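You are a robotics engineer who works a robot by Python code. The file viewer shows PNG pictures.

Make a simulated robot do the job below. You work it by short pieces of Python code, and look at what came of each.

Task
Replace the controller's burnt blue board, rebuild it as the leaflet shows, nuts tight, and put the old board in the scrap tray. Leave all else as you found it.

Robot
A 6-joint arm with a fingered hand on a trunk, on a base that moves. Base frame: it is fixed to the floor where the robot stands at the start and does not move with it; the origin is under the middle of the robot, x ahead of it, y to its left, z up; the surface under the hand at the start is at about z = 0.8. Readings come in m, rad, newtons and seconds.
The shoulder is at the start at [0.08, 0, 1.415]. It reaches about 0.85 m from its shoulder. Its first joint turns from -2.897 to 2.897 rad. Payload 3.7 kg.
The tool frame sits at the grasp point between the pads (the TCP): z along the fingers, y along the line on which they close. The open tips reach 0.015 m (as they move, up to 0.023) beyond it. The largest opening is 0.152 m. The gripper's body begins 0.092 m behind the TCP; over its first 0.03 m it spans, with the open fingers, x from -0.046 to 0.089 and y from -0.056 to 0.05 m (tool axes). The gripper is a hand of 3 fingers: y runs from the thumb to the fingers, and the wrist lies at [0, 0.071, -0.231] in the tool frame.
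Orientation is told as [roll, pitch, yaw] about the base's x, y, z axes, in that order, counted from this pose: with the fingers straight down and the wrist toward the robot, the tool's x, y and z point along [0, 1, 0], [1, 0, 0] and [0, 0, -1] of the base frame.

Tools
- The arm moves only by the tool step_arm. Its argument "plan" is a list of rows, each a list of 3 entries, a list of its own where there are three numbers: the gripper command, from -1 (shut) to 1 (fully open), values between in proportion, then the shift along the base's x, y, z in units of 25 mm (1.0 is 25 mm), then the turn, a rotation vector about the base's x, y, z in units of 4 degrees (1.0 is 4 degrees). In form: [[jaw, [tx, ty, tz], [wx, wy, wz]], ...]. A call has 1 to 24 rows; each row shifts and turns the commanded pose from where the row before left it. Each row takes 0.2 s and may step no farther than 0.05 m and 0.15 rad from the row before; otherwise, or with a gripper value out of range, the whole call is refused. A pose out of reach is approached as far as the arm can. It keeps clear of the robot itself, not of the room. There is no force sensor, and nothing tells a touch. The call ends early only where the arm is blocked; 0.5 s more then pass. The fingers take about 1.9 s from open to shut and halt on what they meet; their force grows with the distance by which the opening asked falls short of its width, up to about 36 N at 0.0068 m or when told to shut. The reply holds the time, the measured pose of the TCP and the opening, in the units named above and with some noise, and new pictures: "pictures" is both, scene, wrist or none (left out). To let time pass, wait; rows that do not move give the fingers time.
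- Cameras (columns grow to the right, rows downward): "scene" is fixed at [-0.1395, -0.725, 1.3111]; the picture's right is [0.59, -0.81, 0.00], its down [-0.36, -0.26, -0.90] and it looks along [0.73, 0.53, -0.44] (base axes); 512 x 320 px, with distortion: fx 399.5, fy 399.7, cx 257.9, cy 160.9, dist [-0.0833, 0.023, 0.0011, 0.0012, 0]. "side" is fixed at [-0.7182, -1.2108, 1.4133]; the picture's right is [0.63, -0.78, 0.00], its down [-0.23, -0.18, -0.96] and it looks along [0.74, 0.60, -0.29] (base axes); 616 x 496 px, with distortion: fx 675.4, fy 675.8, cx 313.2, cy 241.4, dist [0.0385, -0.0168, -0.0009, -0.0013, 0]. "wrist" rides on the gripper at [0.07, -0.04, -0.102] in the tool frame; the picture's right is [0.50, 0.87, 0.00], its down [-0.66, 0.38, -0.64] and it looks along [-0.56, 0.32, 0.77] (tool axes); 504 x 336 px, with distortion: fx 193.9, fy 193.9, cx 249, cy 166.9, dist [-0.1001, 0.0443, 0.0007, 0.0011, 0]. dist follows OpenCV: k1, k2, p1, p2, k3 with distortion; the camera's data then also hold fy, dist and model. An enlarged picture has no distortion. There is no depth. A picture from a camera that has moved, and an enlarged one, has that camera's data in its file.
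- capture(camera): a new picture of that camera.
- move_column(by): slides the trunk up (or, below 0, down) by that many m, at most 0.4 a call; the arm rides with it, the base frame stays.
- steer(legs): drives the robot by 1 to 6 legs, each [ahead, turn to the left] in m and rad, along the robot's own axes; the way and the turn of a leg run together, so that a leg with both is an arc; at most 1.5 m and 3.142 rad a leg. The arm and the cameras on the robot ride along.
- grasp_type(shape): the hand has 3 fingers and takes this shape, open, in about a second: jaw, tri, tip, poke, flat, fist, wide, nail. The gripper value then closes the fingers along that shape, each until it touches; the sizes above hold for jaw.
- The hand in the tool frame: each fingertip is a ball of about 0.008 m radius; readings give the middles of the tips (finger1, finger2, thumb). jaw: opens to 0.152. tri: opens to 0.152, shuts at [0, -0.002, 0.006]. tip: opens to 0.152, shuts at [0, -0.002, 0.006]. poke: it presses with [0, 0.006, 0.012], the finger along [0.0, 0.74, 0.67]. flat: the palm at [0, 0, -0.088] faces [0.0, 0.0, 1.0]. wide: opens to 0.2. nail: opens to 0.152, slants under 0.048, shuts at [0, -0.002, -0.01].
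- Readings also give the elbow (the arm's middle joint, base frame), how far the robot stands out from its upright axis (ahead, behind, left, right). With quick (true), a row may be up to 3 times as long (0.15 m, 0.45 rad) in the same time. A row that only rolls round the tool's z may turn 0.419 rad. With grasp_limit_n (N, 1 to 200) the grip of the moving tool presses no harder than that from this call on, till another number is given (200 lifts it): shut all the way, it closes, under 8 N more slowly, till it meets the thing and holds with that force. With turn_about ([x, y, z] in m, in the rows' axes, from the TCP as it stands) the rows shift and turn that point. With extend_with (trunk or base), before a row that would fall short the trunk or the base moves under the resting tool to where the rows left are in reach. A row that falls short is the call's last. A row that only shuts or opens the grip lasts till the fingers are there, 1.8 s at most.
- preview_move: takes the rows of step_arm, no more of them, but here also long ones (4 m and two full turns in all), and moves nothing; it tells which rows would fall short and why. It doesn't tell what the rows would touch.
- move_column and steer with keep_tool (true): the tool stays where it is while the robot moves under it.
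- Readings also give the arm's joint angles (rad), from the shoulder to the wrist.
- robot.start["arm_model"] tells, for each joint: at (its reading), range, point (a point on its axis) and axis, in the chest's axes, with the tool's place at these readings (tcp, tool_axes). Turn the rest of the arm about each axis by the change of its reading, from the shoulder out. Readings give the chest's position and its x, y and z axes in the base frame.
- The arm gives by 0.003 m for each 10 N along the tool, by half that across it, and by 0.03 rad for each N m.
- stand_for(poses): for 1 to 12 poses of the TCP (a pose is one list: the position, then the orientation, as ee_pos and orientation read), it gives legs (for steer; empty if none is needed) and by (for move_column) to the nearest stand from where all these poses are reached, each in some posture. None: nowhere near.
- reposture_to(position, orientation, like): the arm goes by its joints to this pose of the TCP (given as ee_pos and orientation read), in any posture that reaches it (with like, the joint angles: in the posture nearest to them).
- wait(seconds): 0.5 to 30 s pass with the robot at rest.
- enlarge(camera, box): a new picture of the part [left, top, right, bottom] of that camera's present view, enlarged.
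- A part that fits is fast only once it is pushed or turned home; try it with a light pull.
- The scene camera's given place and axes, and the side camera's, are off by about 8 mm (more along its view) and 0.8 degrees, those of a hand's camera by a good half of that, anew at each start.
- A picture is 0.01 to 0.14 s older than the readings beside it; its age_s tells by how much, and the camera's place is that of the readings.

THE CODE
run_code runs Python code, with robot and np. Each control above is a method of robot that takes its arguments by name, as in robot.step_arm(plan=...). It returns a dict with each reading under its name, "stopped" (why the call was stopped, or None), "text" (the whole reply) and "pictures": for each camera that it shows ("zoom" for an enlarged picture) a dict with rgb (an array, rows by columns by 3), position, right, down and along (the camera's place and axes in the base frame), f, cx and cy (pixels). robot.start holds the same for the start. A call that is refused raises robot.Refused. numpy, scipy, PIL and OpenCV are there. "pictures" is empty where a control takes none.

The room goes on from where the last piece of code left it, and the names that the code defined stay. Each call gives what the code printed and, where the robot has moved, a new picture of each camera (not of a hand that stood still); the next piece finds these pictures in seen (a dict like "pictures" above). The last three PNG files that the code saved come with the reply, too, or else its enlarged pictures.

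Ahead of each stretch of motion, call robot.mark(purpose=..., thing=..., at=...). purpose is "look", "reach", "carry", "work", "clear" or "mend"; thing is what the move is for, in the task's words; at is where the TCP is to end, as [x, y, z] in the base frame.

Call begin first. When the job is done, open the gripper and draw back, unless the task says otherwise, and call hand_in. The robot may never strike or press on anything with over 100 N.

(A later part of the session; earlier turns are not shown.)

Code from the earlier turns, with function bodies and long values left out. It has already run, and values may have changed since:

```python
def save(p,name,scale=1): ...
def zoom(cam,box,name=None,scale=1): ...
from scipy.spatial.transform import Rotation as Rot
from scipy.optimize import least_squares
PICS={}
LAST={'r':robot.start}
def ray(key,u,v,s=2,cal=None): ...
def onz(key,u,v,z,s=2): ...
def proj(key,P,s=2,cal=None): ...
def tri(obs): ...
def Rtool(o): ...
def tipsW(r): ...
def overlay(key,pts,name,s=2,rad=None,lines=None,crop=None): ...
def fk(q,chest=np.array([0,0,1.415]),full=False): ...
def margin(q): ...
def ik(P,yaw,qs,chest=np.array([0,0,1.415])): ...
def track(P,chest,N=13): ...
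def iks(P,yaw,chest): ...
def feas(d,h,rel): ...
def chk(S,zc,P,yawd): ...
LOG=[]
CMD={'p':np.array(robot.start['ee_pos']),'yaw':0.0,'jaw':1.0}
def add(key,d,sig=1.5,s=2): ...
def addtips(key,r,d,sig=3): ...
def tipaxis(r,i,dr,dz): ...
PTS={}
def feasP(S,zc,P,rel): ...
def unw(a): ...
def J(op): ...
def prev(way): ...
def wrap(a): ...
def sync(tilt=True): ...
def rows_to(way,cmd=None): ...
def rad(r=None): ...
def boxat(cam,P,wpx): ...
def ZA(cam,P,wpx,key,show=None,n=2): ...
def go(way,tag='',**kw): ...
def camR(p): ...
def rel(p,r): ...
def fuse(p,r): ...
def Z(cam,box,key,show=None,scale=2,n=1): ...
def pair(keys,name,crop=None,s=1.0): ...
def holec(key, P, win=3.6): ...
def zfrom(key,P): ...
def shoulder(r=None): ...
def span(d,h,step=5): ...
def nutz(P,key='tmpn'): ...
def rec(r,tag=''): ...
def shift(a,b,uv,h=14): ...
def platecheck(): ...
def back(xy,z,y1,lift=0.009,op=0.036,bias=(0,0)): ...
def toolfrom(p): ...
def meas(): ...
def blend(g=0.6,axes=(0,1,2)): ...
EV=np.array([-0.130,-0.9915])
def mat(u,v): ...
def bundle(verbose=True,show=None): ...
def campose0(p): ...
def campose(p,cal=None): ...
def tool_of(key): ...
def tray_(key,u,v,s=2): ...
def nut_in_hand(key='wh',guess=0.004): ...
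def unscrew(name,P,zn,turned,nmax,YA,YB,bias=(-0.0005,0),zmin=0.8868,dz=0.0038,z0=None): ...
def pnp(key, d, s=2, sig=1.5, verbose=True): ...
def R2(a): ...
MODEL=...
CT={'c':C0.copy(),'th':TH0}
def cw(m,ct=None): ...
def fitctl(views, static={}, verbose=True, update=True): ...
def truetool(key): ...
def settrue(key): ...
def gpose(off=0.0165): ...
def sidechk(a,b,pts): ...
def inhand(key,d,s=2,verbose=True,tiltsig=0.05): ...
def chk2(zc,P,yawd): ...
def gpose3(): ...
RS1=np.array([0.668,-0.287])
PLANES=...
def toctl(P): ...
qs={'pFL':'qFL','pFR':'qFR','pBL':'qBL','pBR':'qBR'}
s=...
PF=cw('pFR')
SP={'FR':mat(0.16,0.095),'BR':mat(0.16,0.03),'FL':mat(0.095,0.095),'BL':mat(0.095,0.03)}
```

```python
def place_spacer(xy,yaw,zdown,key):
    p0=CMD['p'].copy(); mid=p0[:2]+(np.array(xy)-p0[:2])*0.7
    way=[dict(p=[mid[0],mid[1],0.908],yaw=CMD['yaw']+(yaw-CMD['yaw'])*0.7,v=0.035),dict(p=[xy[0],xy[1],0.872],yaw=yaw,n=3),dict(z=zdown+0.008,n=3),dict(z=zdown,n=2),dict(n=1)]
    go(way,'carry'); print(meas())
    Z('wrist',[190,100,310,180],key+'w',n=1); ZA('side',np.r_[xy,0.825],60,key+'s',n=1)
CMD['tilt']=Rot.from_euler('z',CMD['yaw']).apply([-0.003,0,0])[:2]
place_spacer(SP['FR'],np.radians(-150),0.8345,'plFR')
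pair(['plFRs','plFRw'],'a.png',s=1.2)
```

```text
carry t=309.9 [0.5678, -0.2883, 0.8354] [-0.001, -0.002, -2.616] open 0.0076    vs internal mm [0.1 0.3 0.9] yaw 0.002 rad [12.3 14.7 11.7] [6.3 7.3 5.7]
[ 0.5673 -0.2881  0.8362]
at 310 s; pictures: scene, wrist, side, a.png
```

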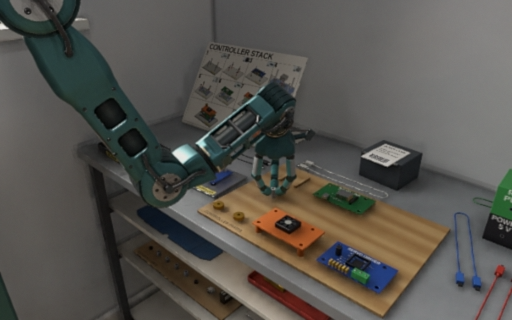

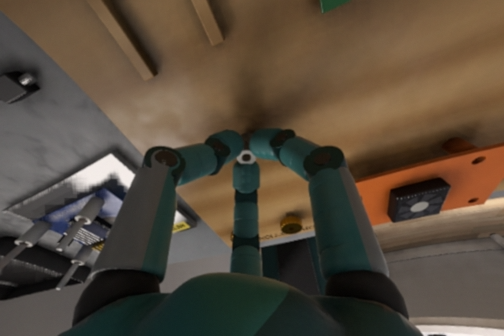

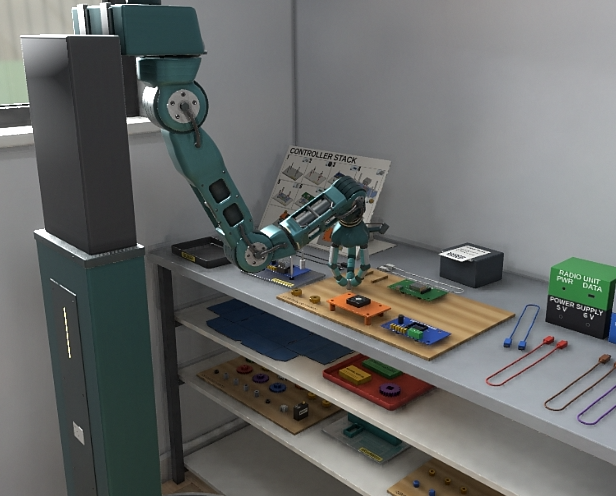

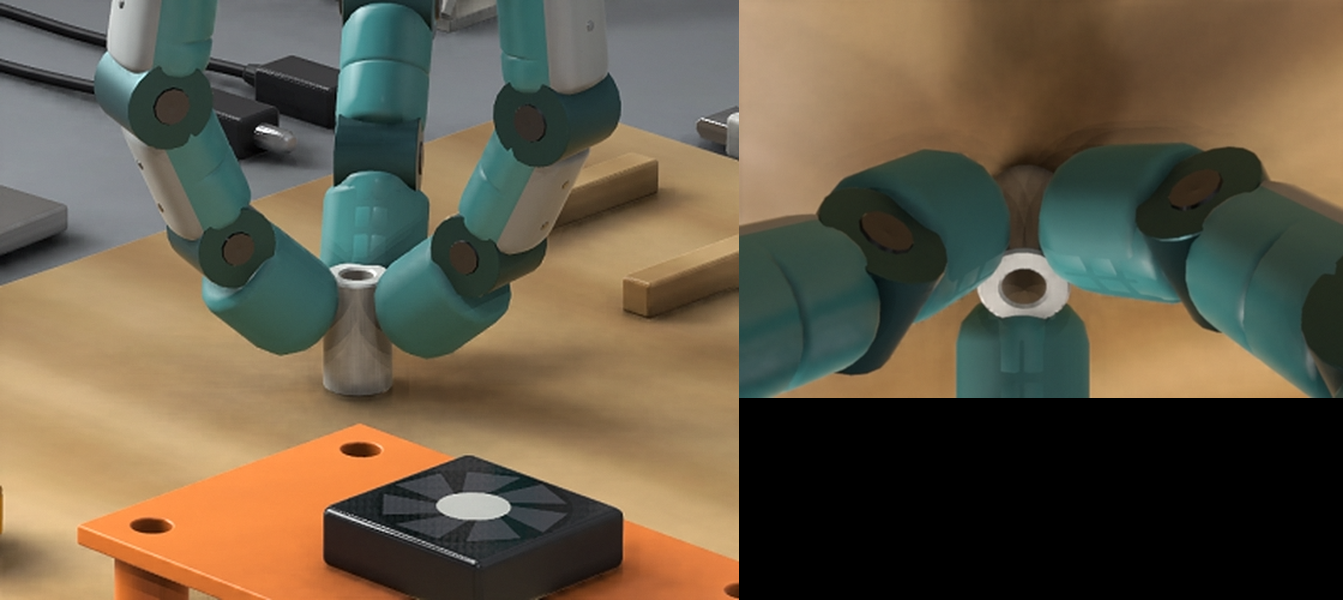

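```python
SPOS={}
def release_spacer(name,extra=0.0):
    if extra: go([dict(dp=[0,0,-extra],n=1)],'touch')
    robot.mark(purpose='clear',thing='the spacer',at=[*SP[name],0.87])
    go([dict(jaw=J(0.030),n=1)],'open'); SPOS[name]=meas(); print(SPOS[name]); Z('wrist',[190,100,310,180],'rel'+name,n=1)
def pick_spacer(name,yawd,zg=0.8455):
    P=cw('p'+name); p0=CMD['p'].copy()
    robot.mark(purpose='reach',thing='the next white spacer on its post',at=[P[0],P[1],zg])
    way=[dict(dp=[0,0,0.015],n=1),dict(dp=[0,0.003,0.025],n=1),dict(p=[*(p0[:2]+(P[:2]-p0[:2])*0.25),0.905],n=2),dict(p=[P[0],P[1],0.905],yaw=np.radians(yawd),v=0.03,ease=True),dict(z=0.875,n=3)]
    go(way,'above'); e=blend(0.8); print(np.round(e*1000,1))
    go([dict(p=[P[0],P[1],0.862],n=1),dict(z=zg,n=2),dict(n=1)],'down'); print(np.round((meas()-[P[0],P[1],zg])*1000,1))
    go([dict(jaw=-1,n=1),dict(n=1)],'close',grasp_limit_n=4); m=meas(); print(m)
    Z('wrist',[190,100,310,180],'pk'+name+'w',n=1); ZA('side',np.r_[P[:2],0.845],60,'pk'+name+'s',n=1)
    return m
release_spacer('FR',0.001)
m=pick_spacer('BR',-136)
pair(['pkBRs','pkBRw'],'a.png',s=1.2); pair(['relFR'],'b.png')
```

```text
touch t=310.6 [0.5678, -0.2884, 0.8349] [-0.001, 0.0, -2.616] open 0.0077    vs internal mm [0.1 0.2 1.4] yaw 0.002 rad [12.3 13.6 11.7] [6.3 5.5 5.7]
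open t=311.9 [0.567, -0.2888, 0.8348] [-0.001, -0.002, -2.616] open 0.0289    vs internal mm [-0.7 -0.2  1.3] yaw 0.002 rad [22.8 24.6 23.8] [6.3 6.3 5.9]
[ 0.5669 -0.2887  0.8348]
above t=314.8 [0.5873, -0.1211, 0.8753] [-0.004, -0.002, -2.373] open 0.0293    vs internal mm [ 0.3 -0.7  0.3] yaw 0.001 rad [23.3 24.6 23.8] [7.2 6.3 5.9]
[-0.3 -0.3  0.1]
down t=315.7 [0.5868, -0.1198, 0.8453] [-0.004, -0.002, -2.373] open 0.0293    vs internal mm [-0.2  0.6 -0.2] yaw 0.000 rad [23.3 24.6 23.8] [7.2 6.3 5.9]
[-0.7  0.7  0.4]
close t=317.0 [0.5871, -0.1199, 0.8455] [-0.004, -0.002, -2.373] open 0.0066    vs internal mm [0.1 0.5 0. ] yaw 0.000 rad [12.8 13.  11.4] [7.4 6.9 5.4]
[ 0.5865 -0.1199  0.8461]
at 317 s; pictures: scene, wrist, side, a.png, b.png
```

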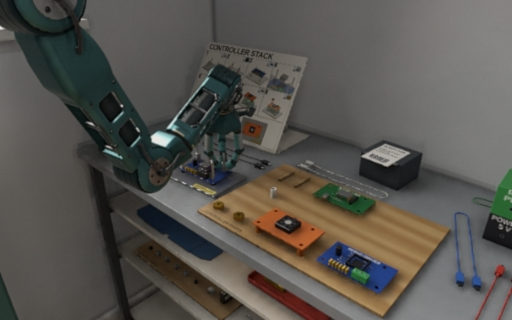

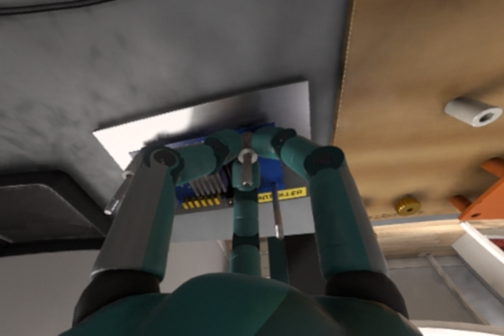

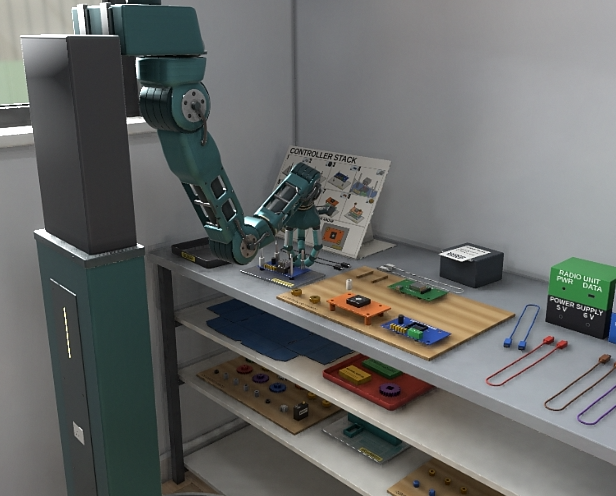

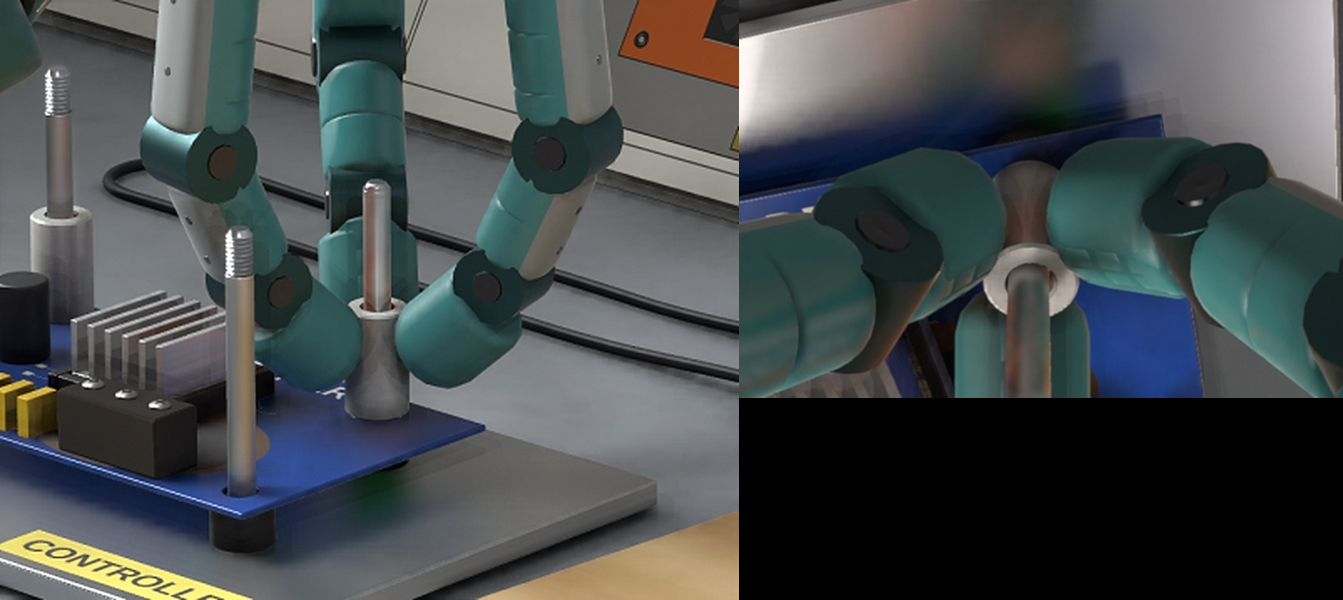

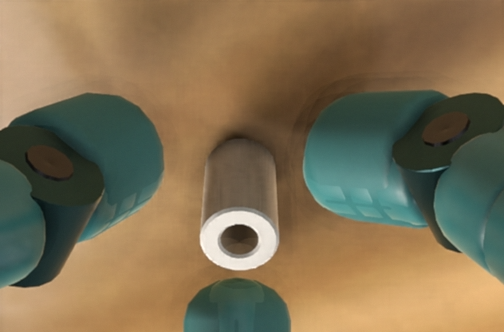

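```python
def place_spacer(name,yawd,zdown):
    xy=SP[name]; yaw=np.radians(yawd); robot.mark(purpose='carry',thing='the spacer off its post to the mat',at=[*xy,zdown])
    p0=CMD['p'].copy(); mid=p0[:2]+(np.array(xy)-p0[:2])*0.72
    go([dict(dp=[0,0,0.004],n=1),dict(z=0.914,n=7)],'lift')
    Z('wrist',[190,100,310,180],'up'+name+'w',n=1); ZA('side',np.r_[p0[:2],0.885],60,'up'+name+'s',n=1)
    assert 9<rad()[0].mean()<15
    way=[dict(p=[mid[0],mid[1],0.912],yaw=CMD['yaw']+(yaw-CMD['yaw'])*0.72,v=0.035),dict(p=[xy[0],xy[1],0.872],yaw=yaw,n=3),dict(z=zdown+0.008,n=3),dict(z=zdown,n=2),dict(n=1)]
    go(way,'carry'); m=meas(); print(m)
    Z('wrist',[190,100,310,180],'pl'+name+'w',n=1); ZA('side',np.r_[xy,0.825],60,'pl'+name+'s',n=1)
    return m[2]-zdown
zd=0.8077+m[2]-0.8194-0.0004
e=place_spacer('BR',-145,zd); release_spacer('BR',e if e>0.0012 else 0)
m=pick_spacer('FL',-140,0.846)
pair(['plBRs','pkFLs'],'a.png',s=1.0); pair(['relBR','pkFLw'],'b.png')
```

```text
lift t=319.3 [0.5872, -0.1223, 0.9138] [-0.004, -0.001, -2.373] open 0.0066    vs internal mm [ 0.2 -1.9 -0.2] yaw 0.000 rad [12.8 12.6 11.4] [7.4 7.7 5.4]
carry t=322.2 [0.5763, -0.2248, 0.8342] [0.003, 0.005, -2.528] open 0.0078    vs internal mm [ 0.2 -0.7  0.2] yaw 0.003 rad [13.9 12.6 11.4] [5.5 7.7 5.4]
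[ 0.5762 -0.2244  0.8346]
open t=323.6 [0.5763, -0.2248, 0.8343] [0.003, 0.005, -2.528] open 0.0284    vs internal mm [ 0.2 -0.7  0.3] yaw 0.003 rad [23.  22.7 23.6] [6.  6.7 5.8]
[ 0.5763 -0.2244  0.8347]
above t=326.5 [0.5359, -0.0207, 0.8753] [-0.001, -0.001, -2.447] open 0.0292    vs internal mm [-1.1 -0.5  0.3] yaw -0.004 rad [23.  22.9 23.6] [6.  5.3 5.8]
[-1.7 -0.7  0.1]
down t=327.6 [0.5367, -0.0187, 0.847] [-0.001, -0.001, -2.437] open 0.0292    vs internal mm [-0.3  1.5  1. ] yaw 0.009 rad [23.  22.9 23.6] [6.  5.3 5.8]
[-0.2  1.   1. ]
close t=328.9 [0.5372, -0.0189, 0.8468] [-0.001, 0.001, -2.437] open 0.007    vs internal mm [0.2 1.3 0.8] yaw 0.009 rad [12.3 13.8 11. ] [6.6 5.8 6.7]
[ 0.5374 -0.0194  0.8468]
at 329 s; pictures: scene, wrist, side, a.png, b.png
```

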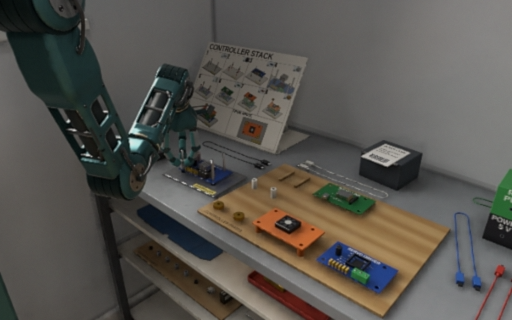

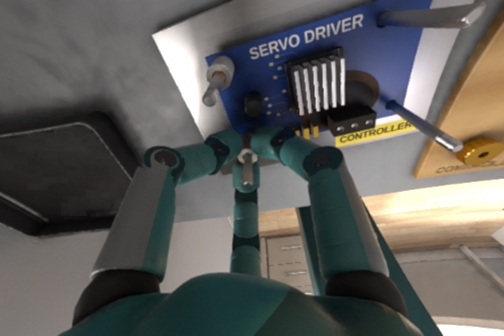

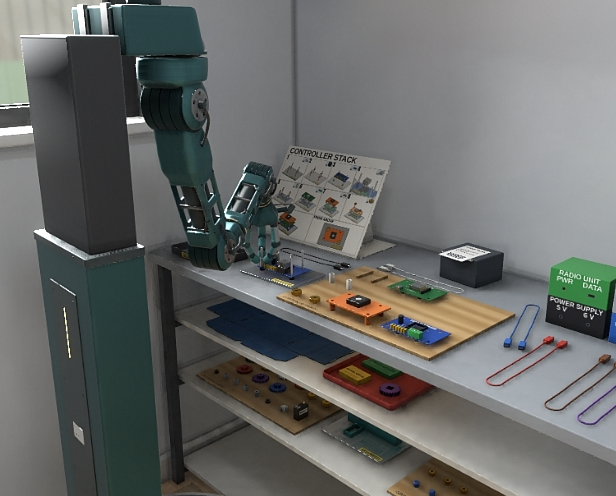

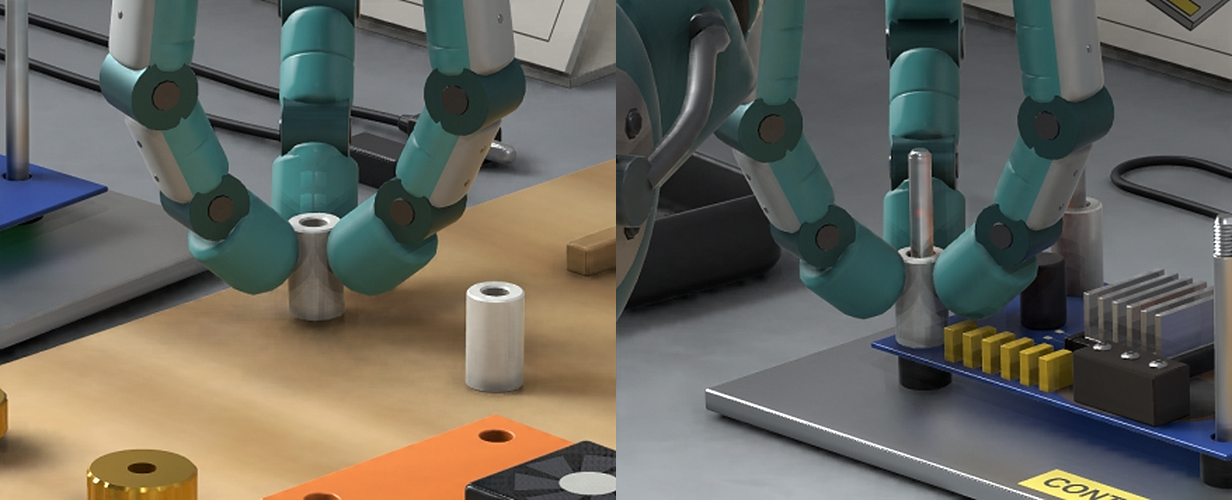

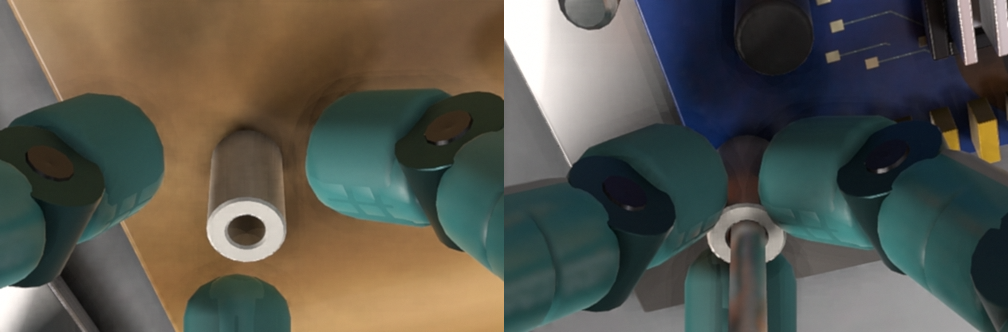

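```python
_go2=go
def go(way,tag='',check=True,**kw):
    if check:
        rows,c=rows_to(way)
        if any(np.any(r[1]) or np.any(r[2]) for r in rows):
            t=robot.preview_move(plan=rows[:24])['text']
            if 'every row is in reach' not in t: raise RuntimeError('not in reach: '+t)
    return _go2(way,tag,**kw)
zd=0.8077+m[2]-0.8194-0.0004
e=place_spacer('FL',-156,zd); release_spacer('FL',e if e>0.0012 else 0)
m=pick_spacer('BL',-146,0.8455)
pair(['plFLs','pkBLs'],'a.png',s=1.0); pair(['relFL','pkBLw'],'b.png')
```

```text
lift t=330.9 [0.5388, -0.0197, 0.914] [-0.001, 0.001, -2.437] open 0.0073    vs internal mm [1.8 0.5 0. ] yaw 0.009 rad [13.8 13.8 11.3] [7.5 5.8 7.2]
carry t=334.0 [0.5045, -0.279, 0.8349] [0.001, 0.003, -2.718] open 0.0074    vs internal mm [1.3 1.1 0.2] yaw 0.005 rad [12.4 13.8 10.5] [6.8 5.8 5.7]
[ 0.504  -0.2788  0.8348]
open t=335.4 [0.5034, -0.2796, 0.8337] [0.001, 0.003, -2.718] open 0.0309    vs internal mm [ 0.2  0.5 -1. ] yaw 0.005 rad [23.  22.8 24.2] [5.5 5.9 5.8]
[ 0.5036 -0.2796  0.834 ]
above t=338.7 [0.5933, -0.0225, 0.8727] [0.002, -0.002, -2.547] open 0.0309    vs internal mm [ 0.4  1.1 -2.3] yaw 0.001 rad [23.  22.8 24.2] [5.5 5.9 5.8]
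[-0.4  1.6 -1.8]
down t=339.7 [0.5933, -0.0243, 0.846] [0.002, -0.002, -2.547] open 0.0309    vs internal mm [ 0.4 -0.7  0.5] yaw 0.000 rad [23.  22.8 24.2] [5.5 5.9 5.8]
[ 0.7 -0.6  0.8]
close t=341.4 [0.5931, -0.0242, 0.8462] [0.002, -0.002, -2.547] open 0.0069    vs internal mm [ 0.2 -0.6  0.7] yaw 0.000 rad [12.7 13.6 12. ] [7.  7.  6.8]
[ 0.5935 -0.0242  0.8465]
at 341 s; pictures: scene, wrist, side, a.png, b.png
```

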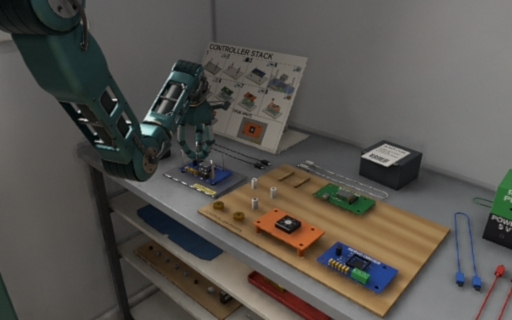

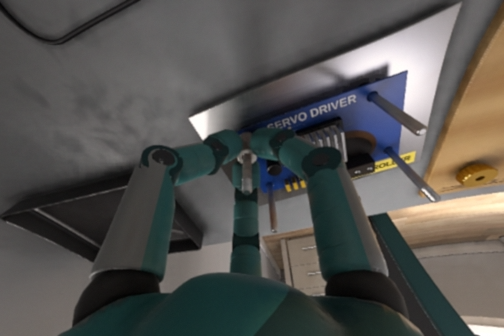

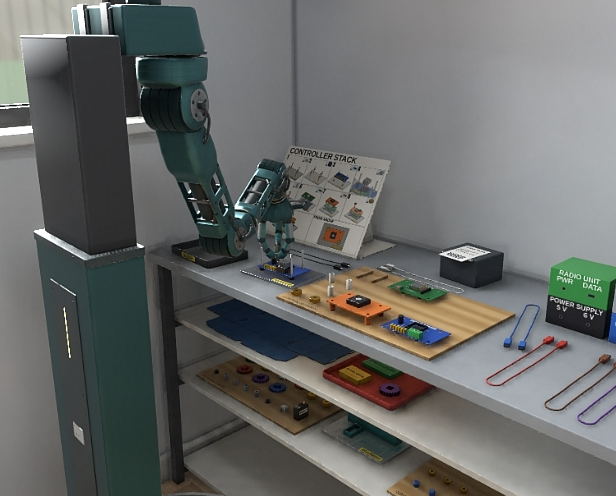

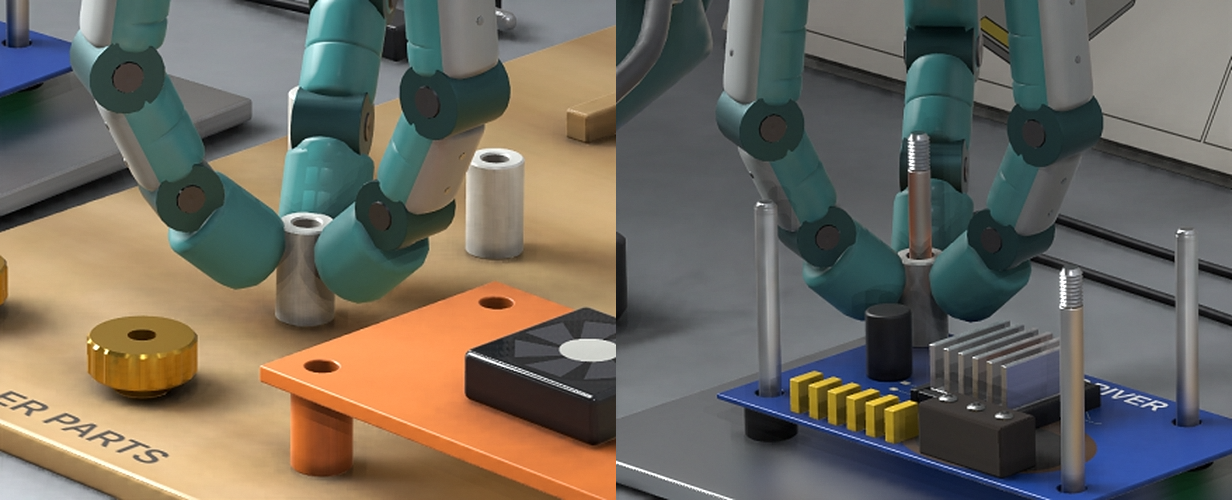

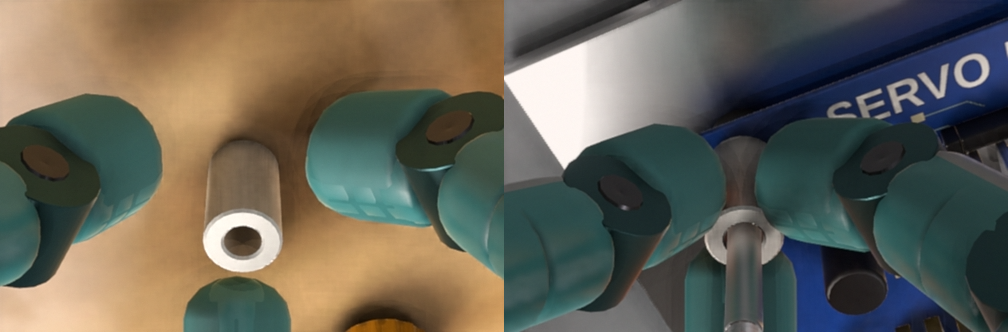

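```python
zd=0.8077+m[2]-0.8194-0.0004
e=place_spacer('BL',-150,zd); release_spacer('BL',e if e>0.0012 else 0)
G,YG=gpose3()
robot.mark(purpose='reach',thing='the burnt blue board',at=[G[0],G[1],0.826])
way=[dict(dp=[0,0,0.015],n=1),dict(dp=[0,0.002,0.025],n=1),dict(p=[0.52,-0.195,0.905],jaw=J(0.110),n=2),dict(p=[G[0],G[1],0.905],yaw=YG,n=5,ease=True),dict(z=0.868,n=3)]
go(way,'above blue'); print(meas())
Z('wrist',[140,50,340,183],'w_b0','a.png',n=2)
Z('side',[250,245,318,300],'si_b0','b.png',n=3)
```

```text
lift t=343.5 [0.594, -0.0241, 0.9148] [0.002, 0.0, -2.547] open 0.0072    vs internal mm [ 1.1 -0.5  0.8] yaw 0.000 rad [12.7 13.6 12. ] [7.  7.  6.8]
carry t=346.8 [0.5129, -0.2153, 0.8362] [0.0, 0.002, -2.617] open 0.0063    vs internal mm [1.2 0.4 1.8] yaw 0.001 rad [12.7 13.6 12. ] [7.  7.  6.8]
[ 0.5125 -0.2154  0.8367]
touch t=347.5 [0.5125, -0.2156, 0.8354] [0.0, 0.002, -2.617] open 0.0063    vs internal mm [0.8 0.1 3.3] yaw 0.001 rad [12.7 13.6 13.3] [7.  7.  6.2]
open t=348.9 [0.5121, -0.2155, 0.834] [-0.002, 0.002, -2.617] open 0.0287    vs internal mm [0.4 0.2 1.9] yaw 0.001 rad [23.  23.2 23.2] [5.9 6.6 6.9]
[ 0.512  -0.2153  0.8341]
above blue t=352.4 [0.5617, -0.0987, 0.87] [0.0, -0.002, -2.673] open 0.1081    vs internal mm [ 1.3 -2.   2. ] yaw 0.006 rad [63.4 63.6 62.8] [6.1 5.6 6.6]
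[ 0.5614 -0.0976  0.8698]
at 352 s; pictures: scene, wrist, side, a.png, b.png
```

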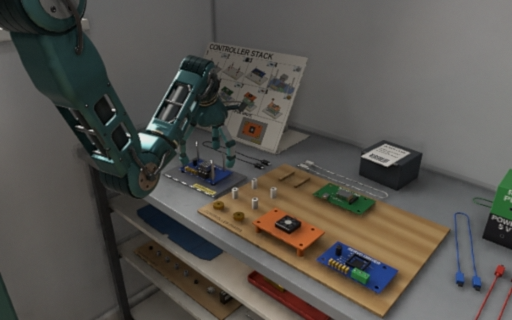

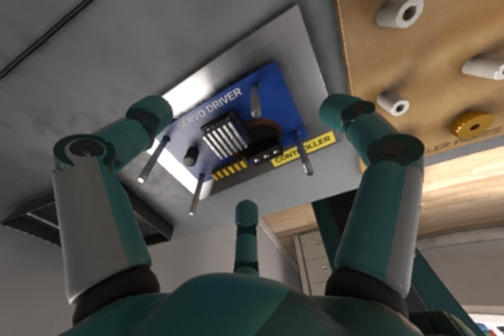

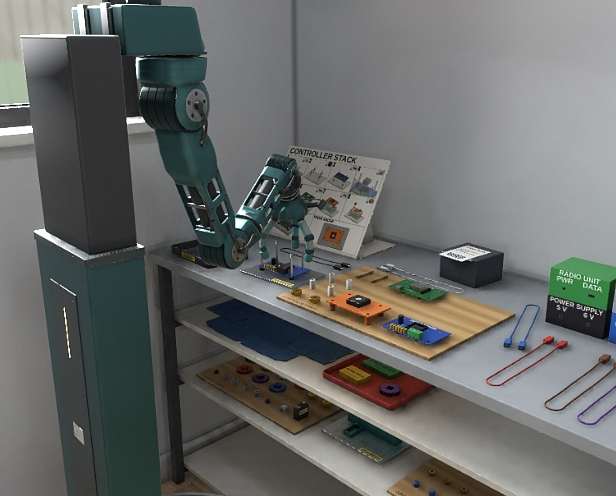

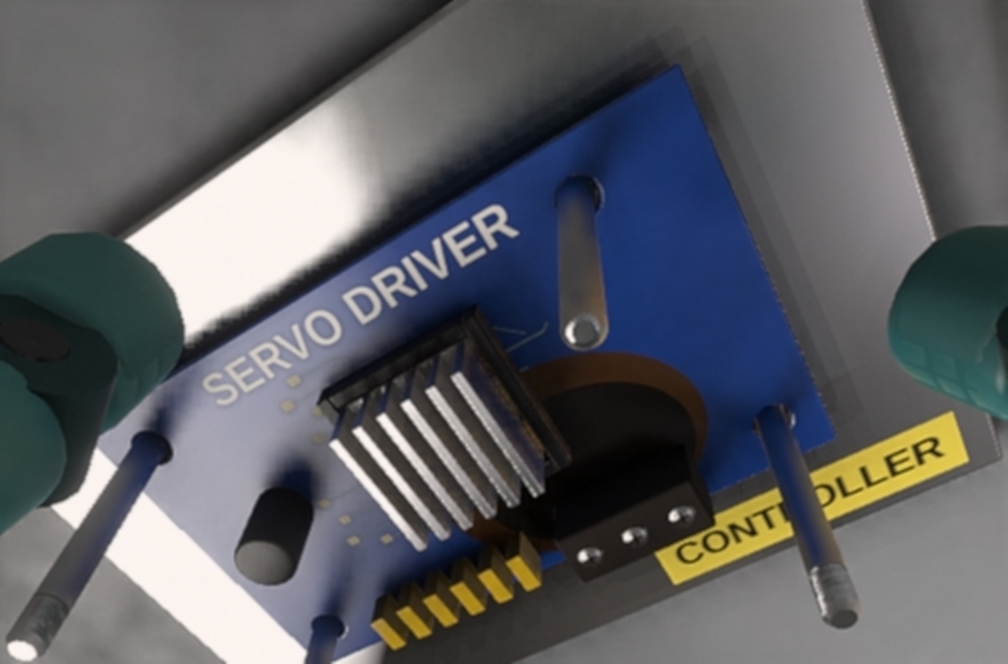

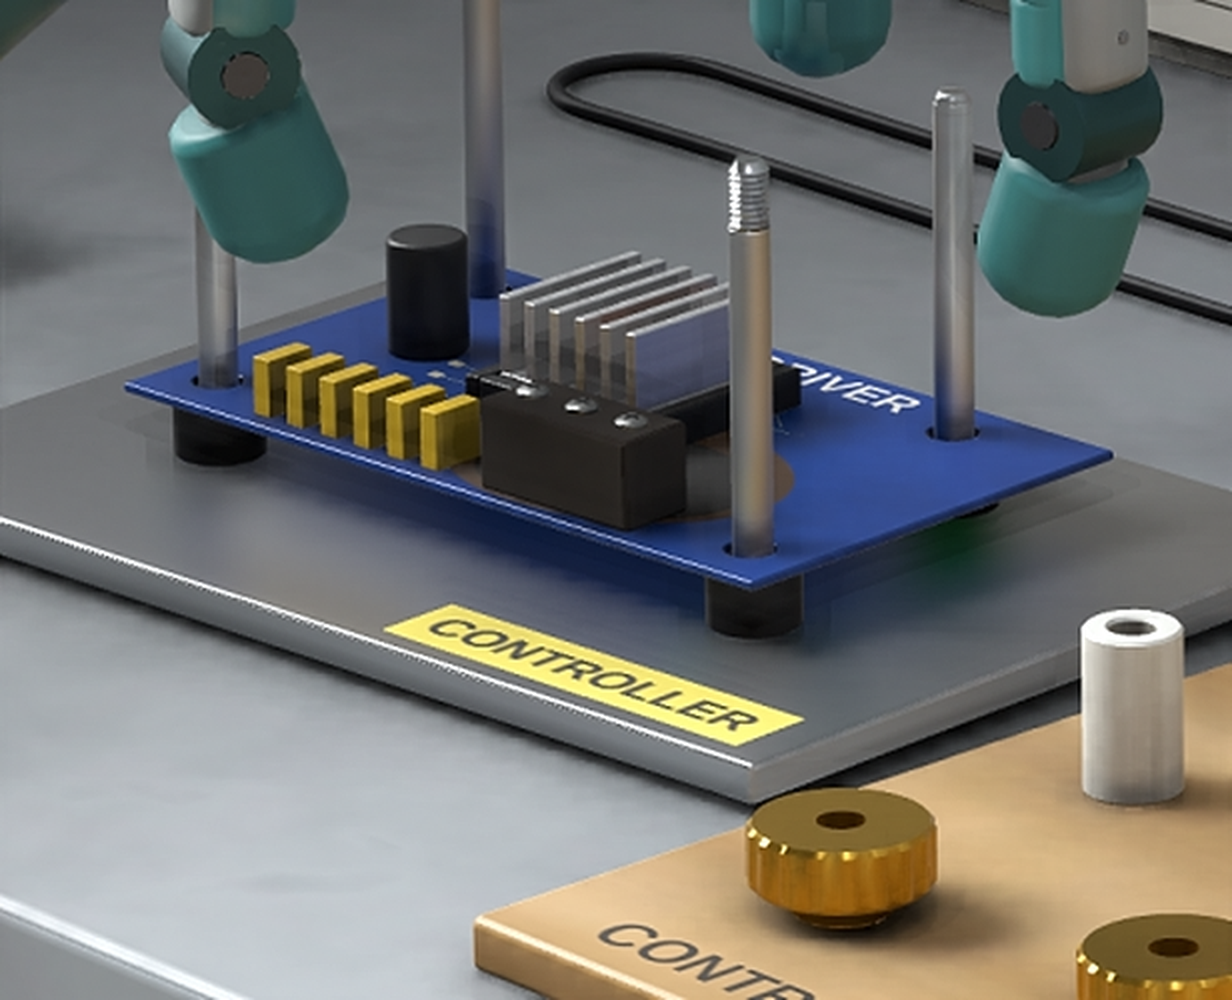

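```python
fitctl({'w_b0':dict(pBR=(583,331),pFR=(840,613),pBL=(21,648),lab1=(952,411)),'si_b0':dict(pFR=(748,160),pBR=(950,93),plFR=(751,767),lab1=(802,718))},update=False)
print(truetool('w_b0'))
for n,a,b in [('hsFL',(420,549),(503,296)),('hsFR',(537,497),(632,333)),('hsBL',(332,441),(637,252)),('termFR',(714,526),(627,447)),('termFL',(581,581),(484,401)),('termBR',(691,478),(685,425)),('pin1F',(395,650),(255,356)),('pin6F',(528,591),(421,409)),('cap',(265,563),(426,236)),('frameBR',(475,306),(800,369))]:
    P,e=tri([('w_b0',*a),('si_b0',*b)]); print(n,np.round(toctl(P)-[0,0,819.4],1),e)
for n,uv in dict(frBL=(321,391),frBR=(475,306),frFR=(570,461),inBR=(467,331),inBL=(333,405)).items(): print(n,np.round(toctl(onz('w_b0',*uv,0.8194+0.006))-[0,0,819.4],1))
for n,uv in dict(hsBR=(459,371)).items(): print(n,np.round(toctl(onz('w_b0',*uv,0.838))-[0,0,819.4],1))
for n,uv in dict(pin1B=(372,625),pin6B=(517,556)).items(): print(n,np.round(toctl(onz('w_b0',*uv,0.8285))-[0,0,819.4],1))
for n,uv in dict(cBR=(680,66),cFR=(836,438)).items(): print(n,np.round(toctl(onz('w_b0',*uv,0.8194))-[0,0,819.4],1))
```

```text
w_b0 [[-1.1, 0.1], [0.1, 3.1], [0.3, -1.1], [1.1, -1.0]]
si_b0 [[-2.1, -0.8], [1.2, -2.7], [-0.7, 0.5], [1.8, 2.3]]
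centre [ 0.5617 -0.0772] th deg -3.64 moved mm [ 0.1 -0.4]
(array([ 0.5611, -0.0975,  0.8705]), array([ 0.0006, -0.004 , -2.6743]))
hsFL [-9.9 12.7 18.1] [np.float64(0.14), np.float64(0.14)]
hsFR [-10.1 -13.6  18.6] [np.float64(0.53), np.float64(0.53)]
hsBL [17.7 12.3 18.2] [np.float64(0.1), np.float64(0.1)]
termFR [-36.4 -38.5  13.7] [np.float64(0.49), np.float64(0.49)]
termFL [-35.7  -9.   13.7] [np.float64(0.39), np.float64(0.39)]
termBR [-24.2 -38.8  13.7] [np.float64(0.0), np.float64(0.0)]
pin1F [-35.7  38.7   9.6] [np.float64(0.27), np.float64(0.27)]
pin6F [-35.8   3.8   9.4] [np.float64(0.26), np.float64(0.26)]
cap [ 2.4 41.2 18.1] [np.float64(0.05), np.float64(0.05)]
frameBR [ 21.3 -18.8   5.6] [np.float64(0.82), np.float64(0.82)]
frBL [22.4 13.9  6. ]
frBR [ 22.  -19.6   6. ]
frFR [-13.9 -18.6   6. ]
inBR [ 18.8 -15.9   6. ]
inBL [19.  13.8  6. ]
hsBR [ 18.  -14.7  18.6]
pin1B [-27.5  39.2   9.1]
pin6B [-26.9   1.3   9.1]
cBR [ 36.6 -66.1   0. ]
cFR [-39.1 -65.6   0. ]
at 352 s; pictures: none, as the robot has not moved
```

```python
settrue('w_b0'); G=cw([-0.0008,-0.0205,0])[:2]
go([dict(p=[G[0],G[1],0.85],yaw=YG,n=2),dict(z=0.8262,n=3),dict(n=1)],'down'); print(meas())
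Z('wrist',[100,40,360,213],'w_b1','a.png',n=2)
```

```text
down t=353.8 [0.5597, -0.0964, 0.8252] [0.0, -0.002, -2.682] open 0.1081    vs internal mm [ 0.2  0.8 -1. ] yaw -0.003 rad [63.4 63.6 62.8] [6.1 5.6 6.6]
[ 0.5593 -0.0965  0.8252]
at 354 s; pictures: scene, wrist, side, a.png
```

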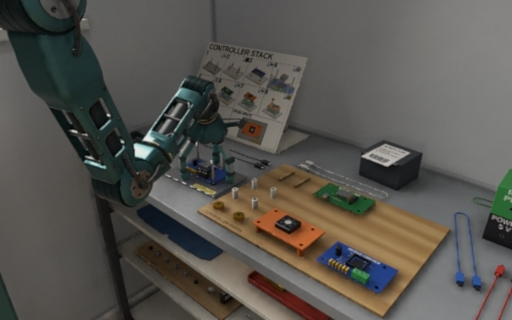

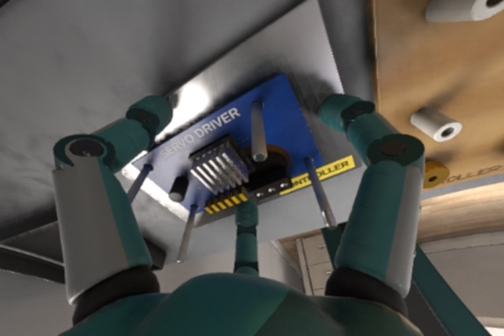

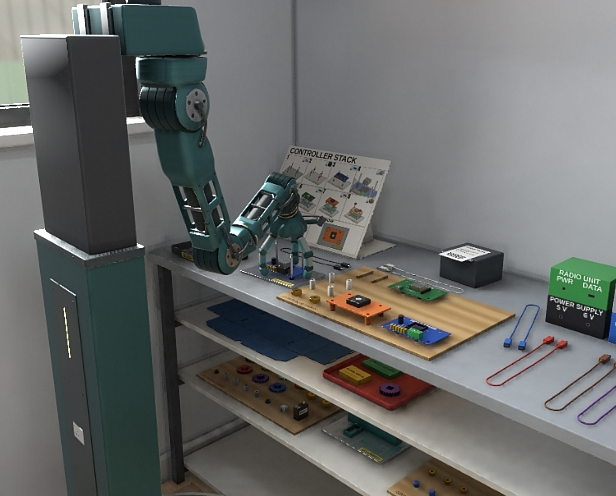

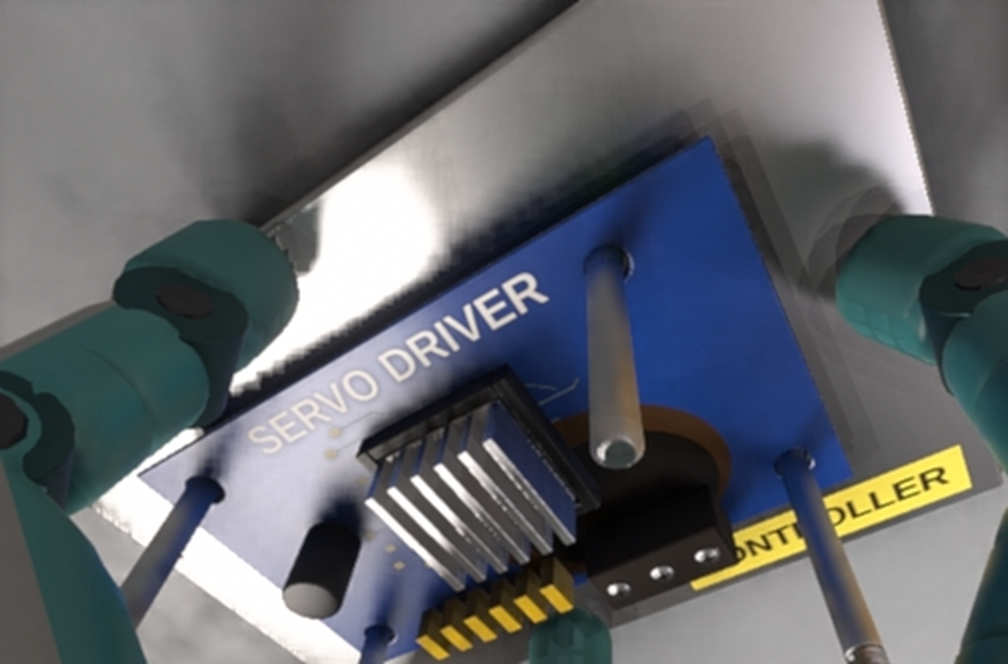

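```python
x=inhand('w_b1',dict(cBR=(709,136),cFR=(853,477),cBL=(137,476),hBR=(611,265)),tiltsig=0.005)
go([dict(jaw=J(0.082),n=1),dict(n=1)],'close',grasp_limit_n=5); print(meas())
Z('wrist',[100,40,360,213],'w_b2',n=1); sidechk('w_b1','w_b2',dict(cBR=(705,142),txt=(480,320),pins=(500,610)))
GR1=RS1+0.020*EV
robot.mark(purpose='carry',thing='the burnt board off the posts to a rest on the mat',at=[GR1[0],GR1[1],0.823])
go([dict(dp=[0,0,0.003],n=1),dict(dp=[0,0,0.012],n=2)],'lift'); print(meas())
Z('wrist',[100,40,360,213],'w_b3',n=1); sidechk('w_b2','w_b3',dict(cBR=(705,142),txt=(480,320),pins=(500,610)))
Z('side',[235,222,338,305],'si_b3',n=1); pair(['si_b3','w_b3'],'a.png',s=1.2); sidechk('si_s0','si_b3',dict(plFL=(72,596),plFR=(675,793),plBR=(1078,641)))
```

```text
board in hand (board axes, from TCP) mm [ 0.38 18.32 -5.89] rot deg [ 0.13  0.41 -0.02] rms 1.6 sd [0.14 0.1  0.24 0.2  0.23 0.1 ]
close t=355.0 [0.5589, -0.0974, 0.8253] [0.001, -0.002, -2.68] open 0.0869    vs internal mm [-0.6 -0.2 -0.9] yaw -0.001 rad [51.1 49.2 53.1] [6.8 5.9 5.5]
[ 0.559  -0.0973  0.8257]
{'cBR': [-8.87, -2.6, 0.97], 'txt': [-8.13, -1.54, 0.97], 'pins': [-6.17, -0.63, 0.99]}
lift t=356.1 [0.5601, -0.0969, 0.8416] [0.001, 0.0, -2.682] open 0.0826    vs internal mm [0.6 0.3 0.4] yaw -0.003 rad [49.7 49.2 50.5] [5.1 5.9 6. ]
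[ 0.56   -0.0963  0.8419]
Traceback (most recent call last):
  File "code85", line 8, in <module>
    Z('wrist',[100,40,360,213],'w_b3',n=1); sidechk('w_b2','w_b3',dict(cBR=(705,142),txt=(480,320),pins=(500,610)))
                                            ~~~~~~~^^^^^^^^^^^^^^^^^^^^^^^^^^^^^^^^^^^^^^^^^^^^^^^^^^^^^^^^^^^^^^^^
  File "code59", line 5, in sidechk
    def sidechk(a,b,pts): print({k:shift(PICS[a]['rgb'],PICS[b]['rgb'],uv).tolist() for k,uv in pts.items()})
                                   ^^^^^^^^^^^^^^^^^^^^^^^^^^^^^^^^^^^^^^^^^^^^^^
AttributeError: 'list' object has no attribute 'tolist'
at 356 s; pictures: scene, wrist, side, 755_zoom.png, 759_zoom.png
```

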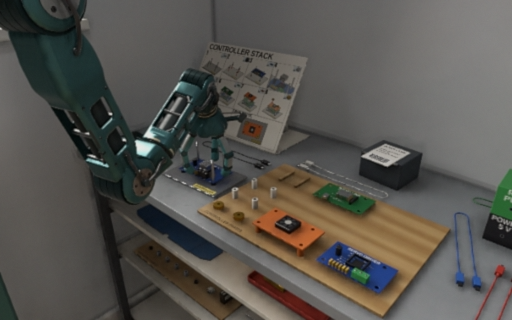

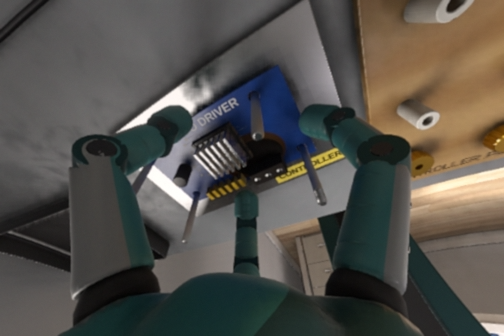

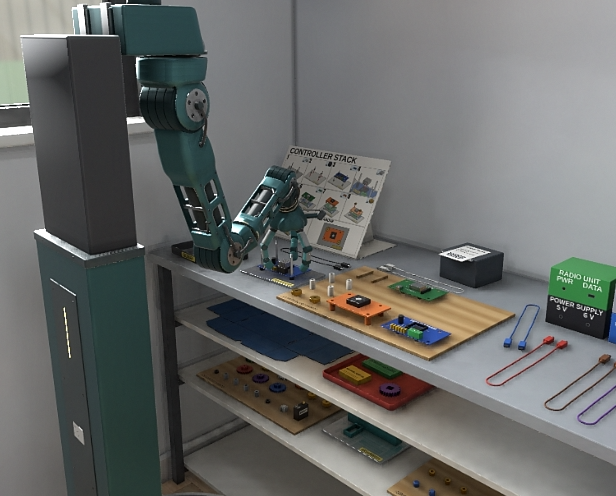

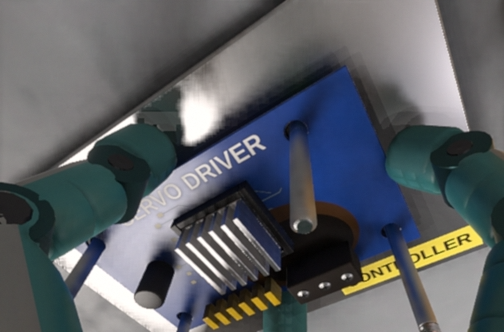

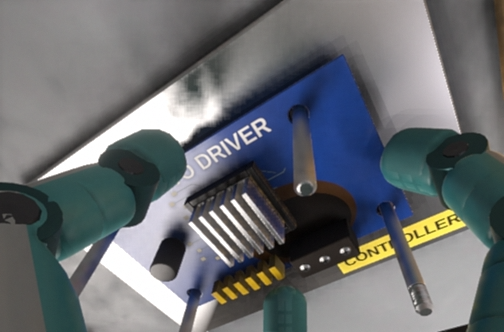

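```python
def sidechk(a,b,pts): print({k:np.array(shift(PICS[a]['rgb'],PICS[b]['rgb'],uv)).round(2).tolist() for k,uv in pts.items()})
Z('side',[245,238,325,302],'si_b3','a.png',n=2); save(PICS['w_b3'],'b.png',2)
Z('side',[235,222,338,305],'tmp',n=1); sidechk('si_s0','tmp',dict(plFL=(72,596),plFR=(675,793),plBR=(1078,641)))
```

```text
{'plFL': [-0.01, -0.01, 0.86], 'plFR': [-0.0, -0.02, 0.98], 'plBR': [0.01, 0.04, 1.0]}
at 356 s; pictures: a.png, b.png
```

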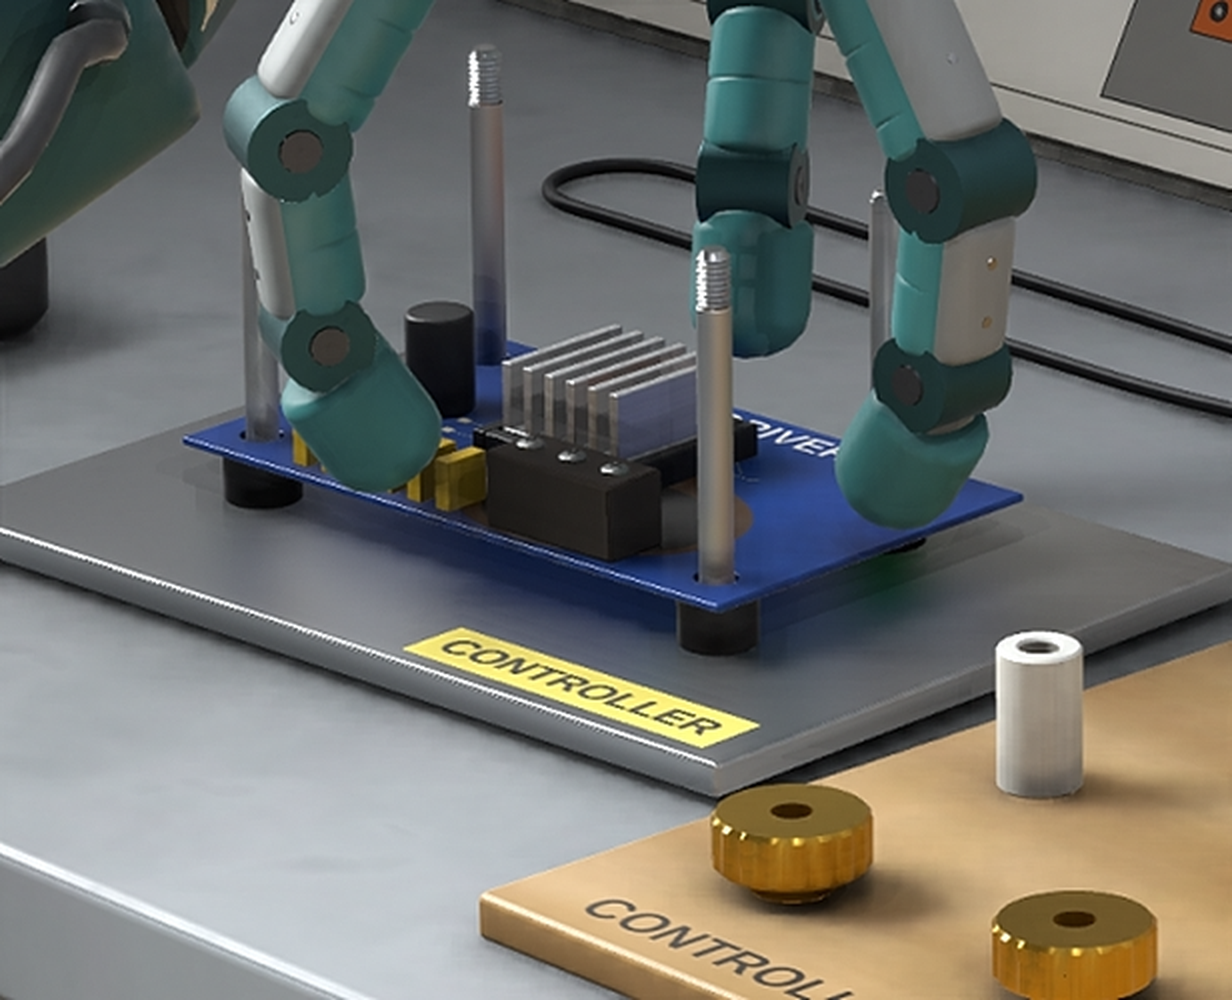

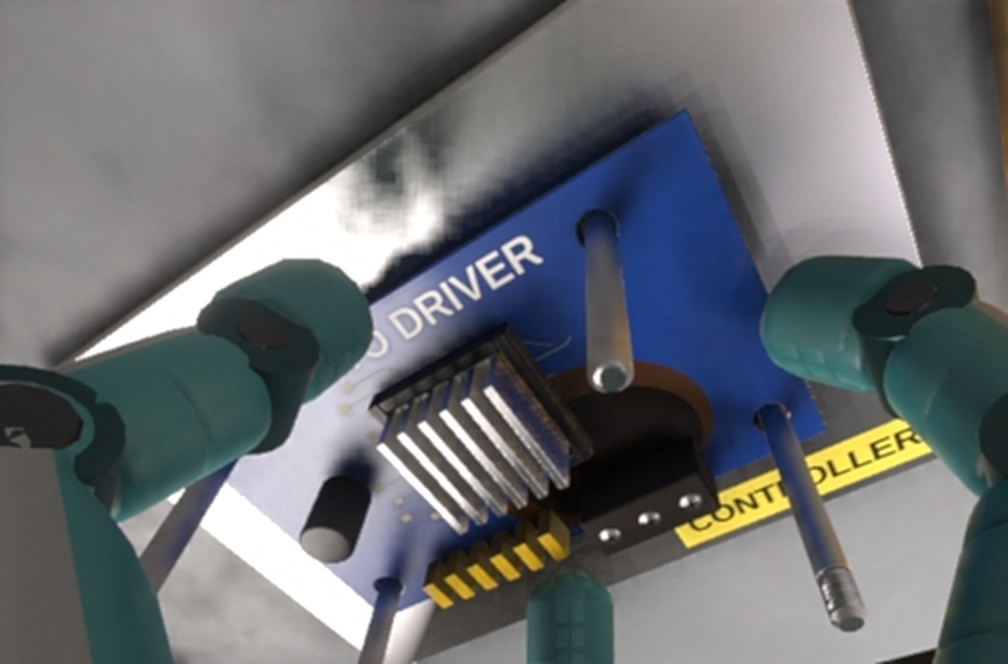

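```python
pair(['w_b2'],'a.png',s=2); x=inhand('w_b2',dict(cBR=(691,131),cFR=(836,476),hBR=(593,262),hFR=(780,462)),tiltsig=0.005)
for t,r in LOG[-12:]: print(t,r['clock'],r['opening'],*rad(r))
```

```text
board in hand (board axes, from TCP) mm [ 2.95 20.68 -5.48] rot deg [ 0.07  0.35 -0.47] rms 2.1 sd [0.27 0.09 0.51 0.28 0.26 0.15]
open 335.4 0.0309 [23.  22.8 24.2] [5.5 5.9 5.8]
above 338.7 0.0309 [23.  22.8 24.2] [5.5 5.9 5.8]
down 339.7 0.0309 [23.  22.8 24.2] [5.5 5.9 5.8]
close 341.4 0.0069 [12.7 13.6 12. ] [7.  7.  6.8]
lift 343.5 0.0072 [12.7 13.6 12. ] [7.  7.  6.8]
carry 346.8 0.0063 [12.7 13.6 12. ] [7.  7.  6.8]
touch 347.5 0.0063 [12.7 13.6 13.3] [7.  7.  6.2]
open 348.9 0.0287 [23.  23.2 23.2] [5.9 6.6 6.9]
above blue 352.4 0.1081 [63.4 63.6 62.8] [6.1 5.6 6.6]
down 353.8 0.1081 [63.4 63.6 62.8] [6.1 5.6 6.6]
close 355.0 0.0869 [51.1 49.2 53.1] [6.8 5.9 5.5]
lift 356.1 0.0826 [49.7 49.2 50.5] [5.1 5.9 6. ]
at 356 s; pictures: a.png
```

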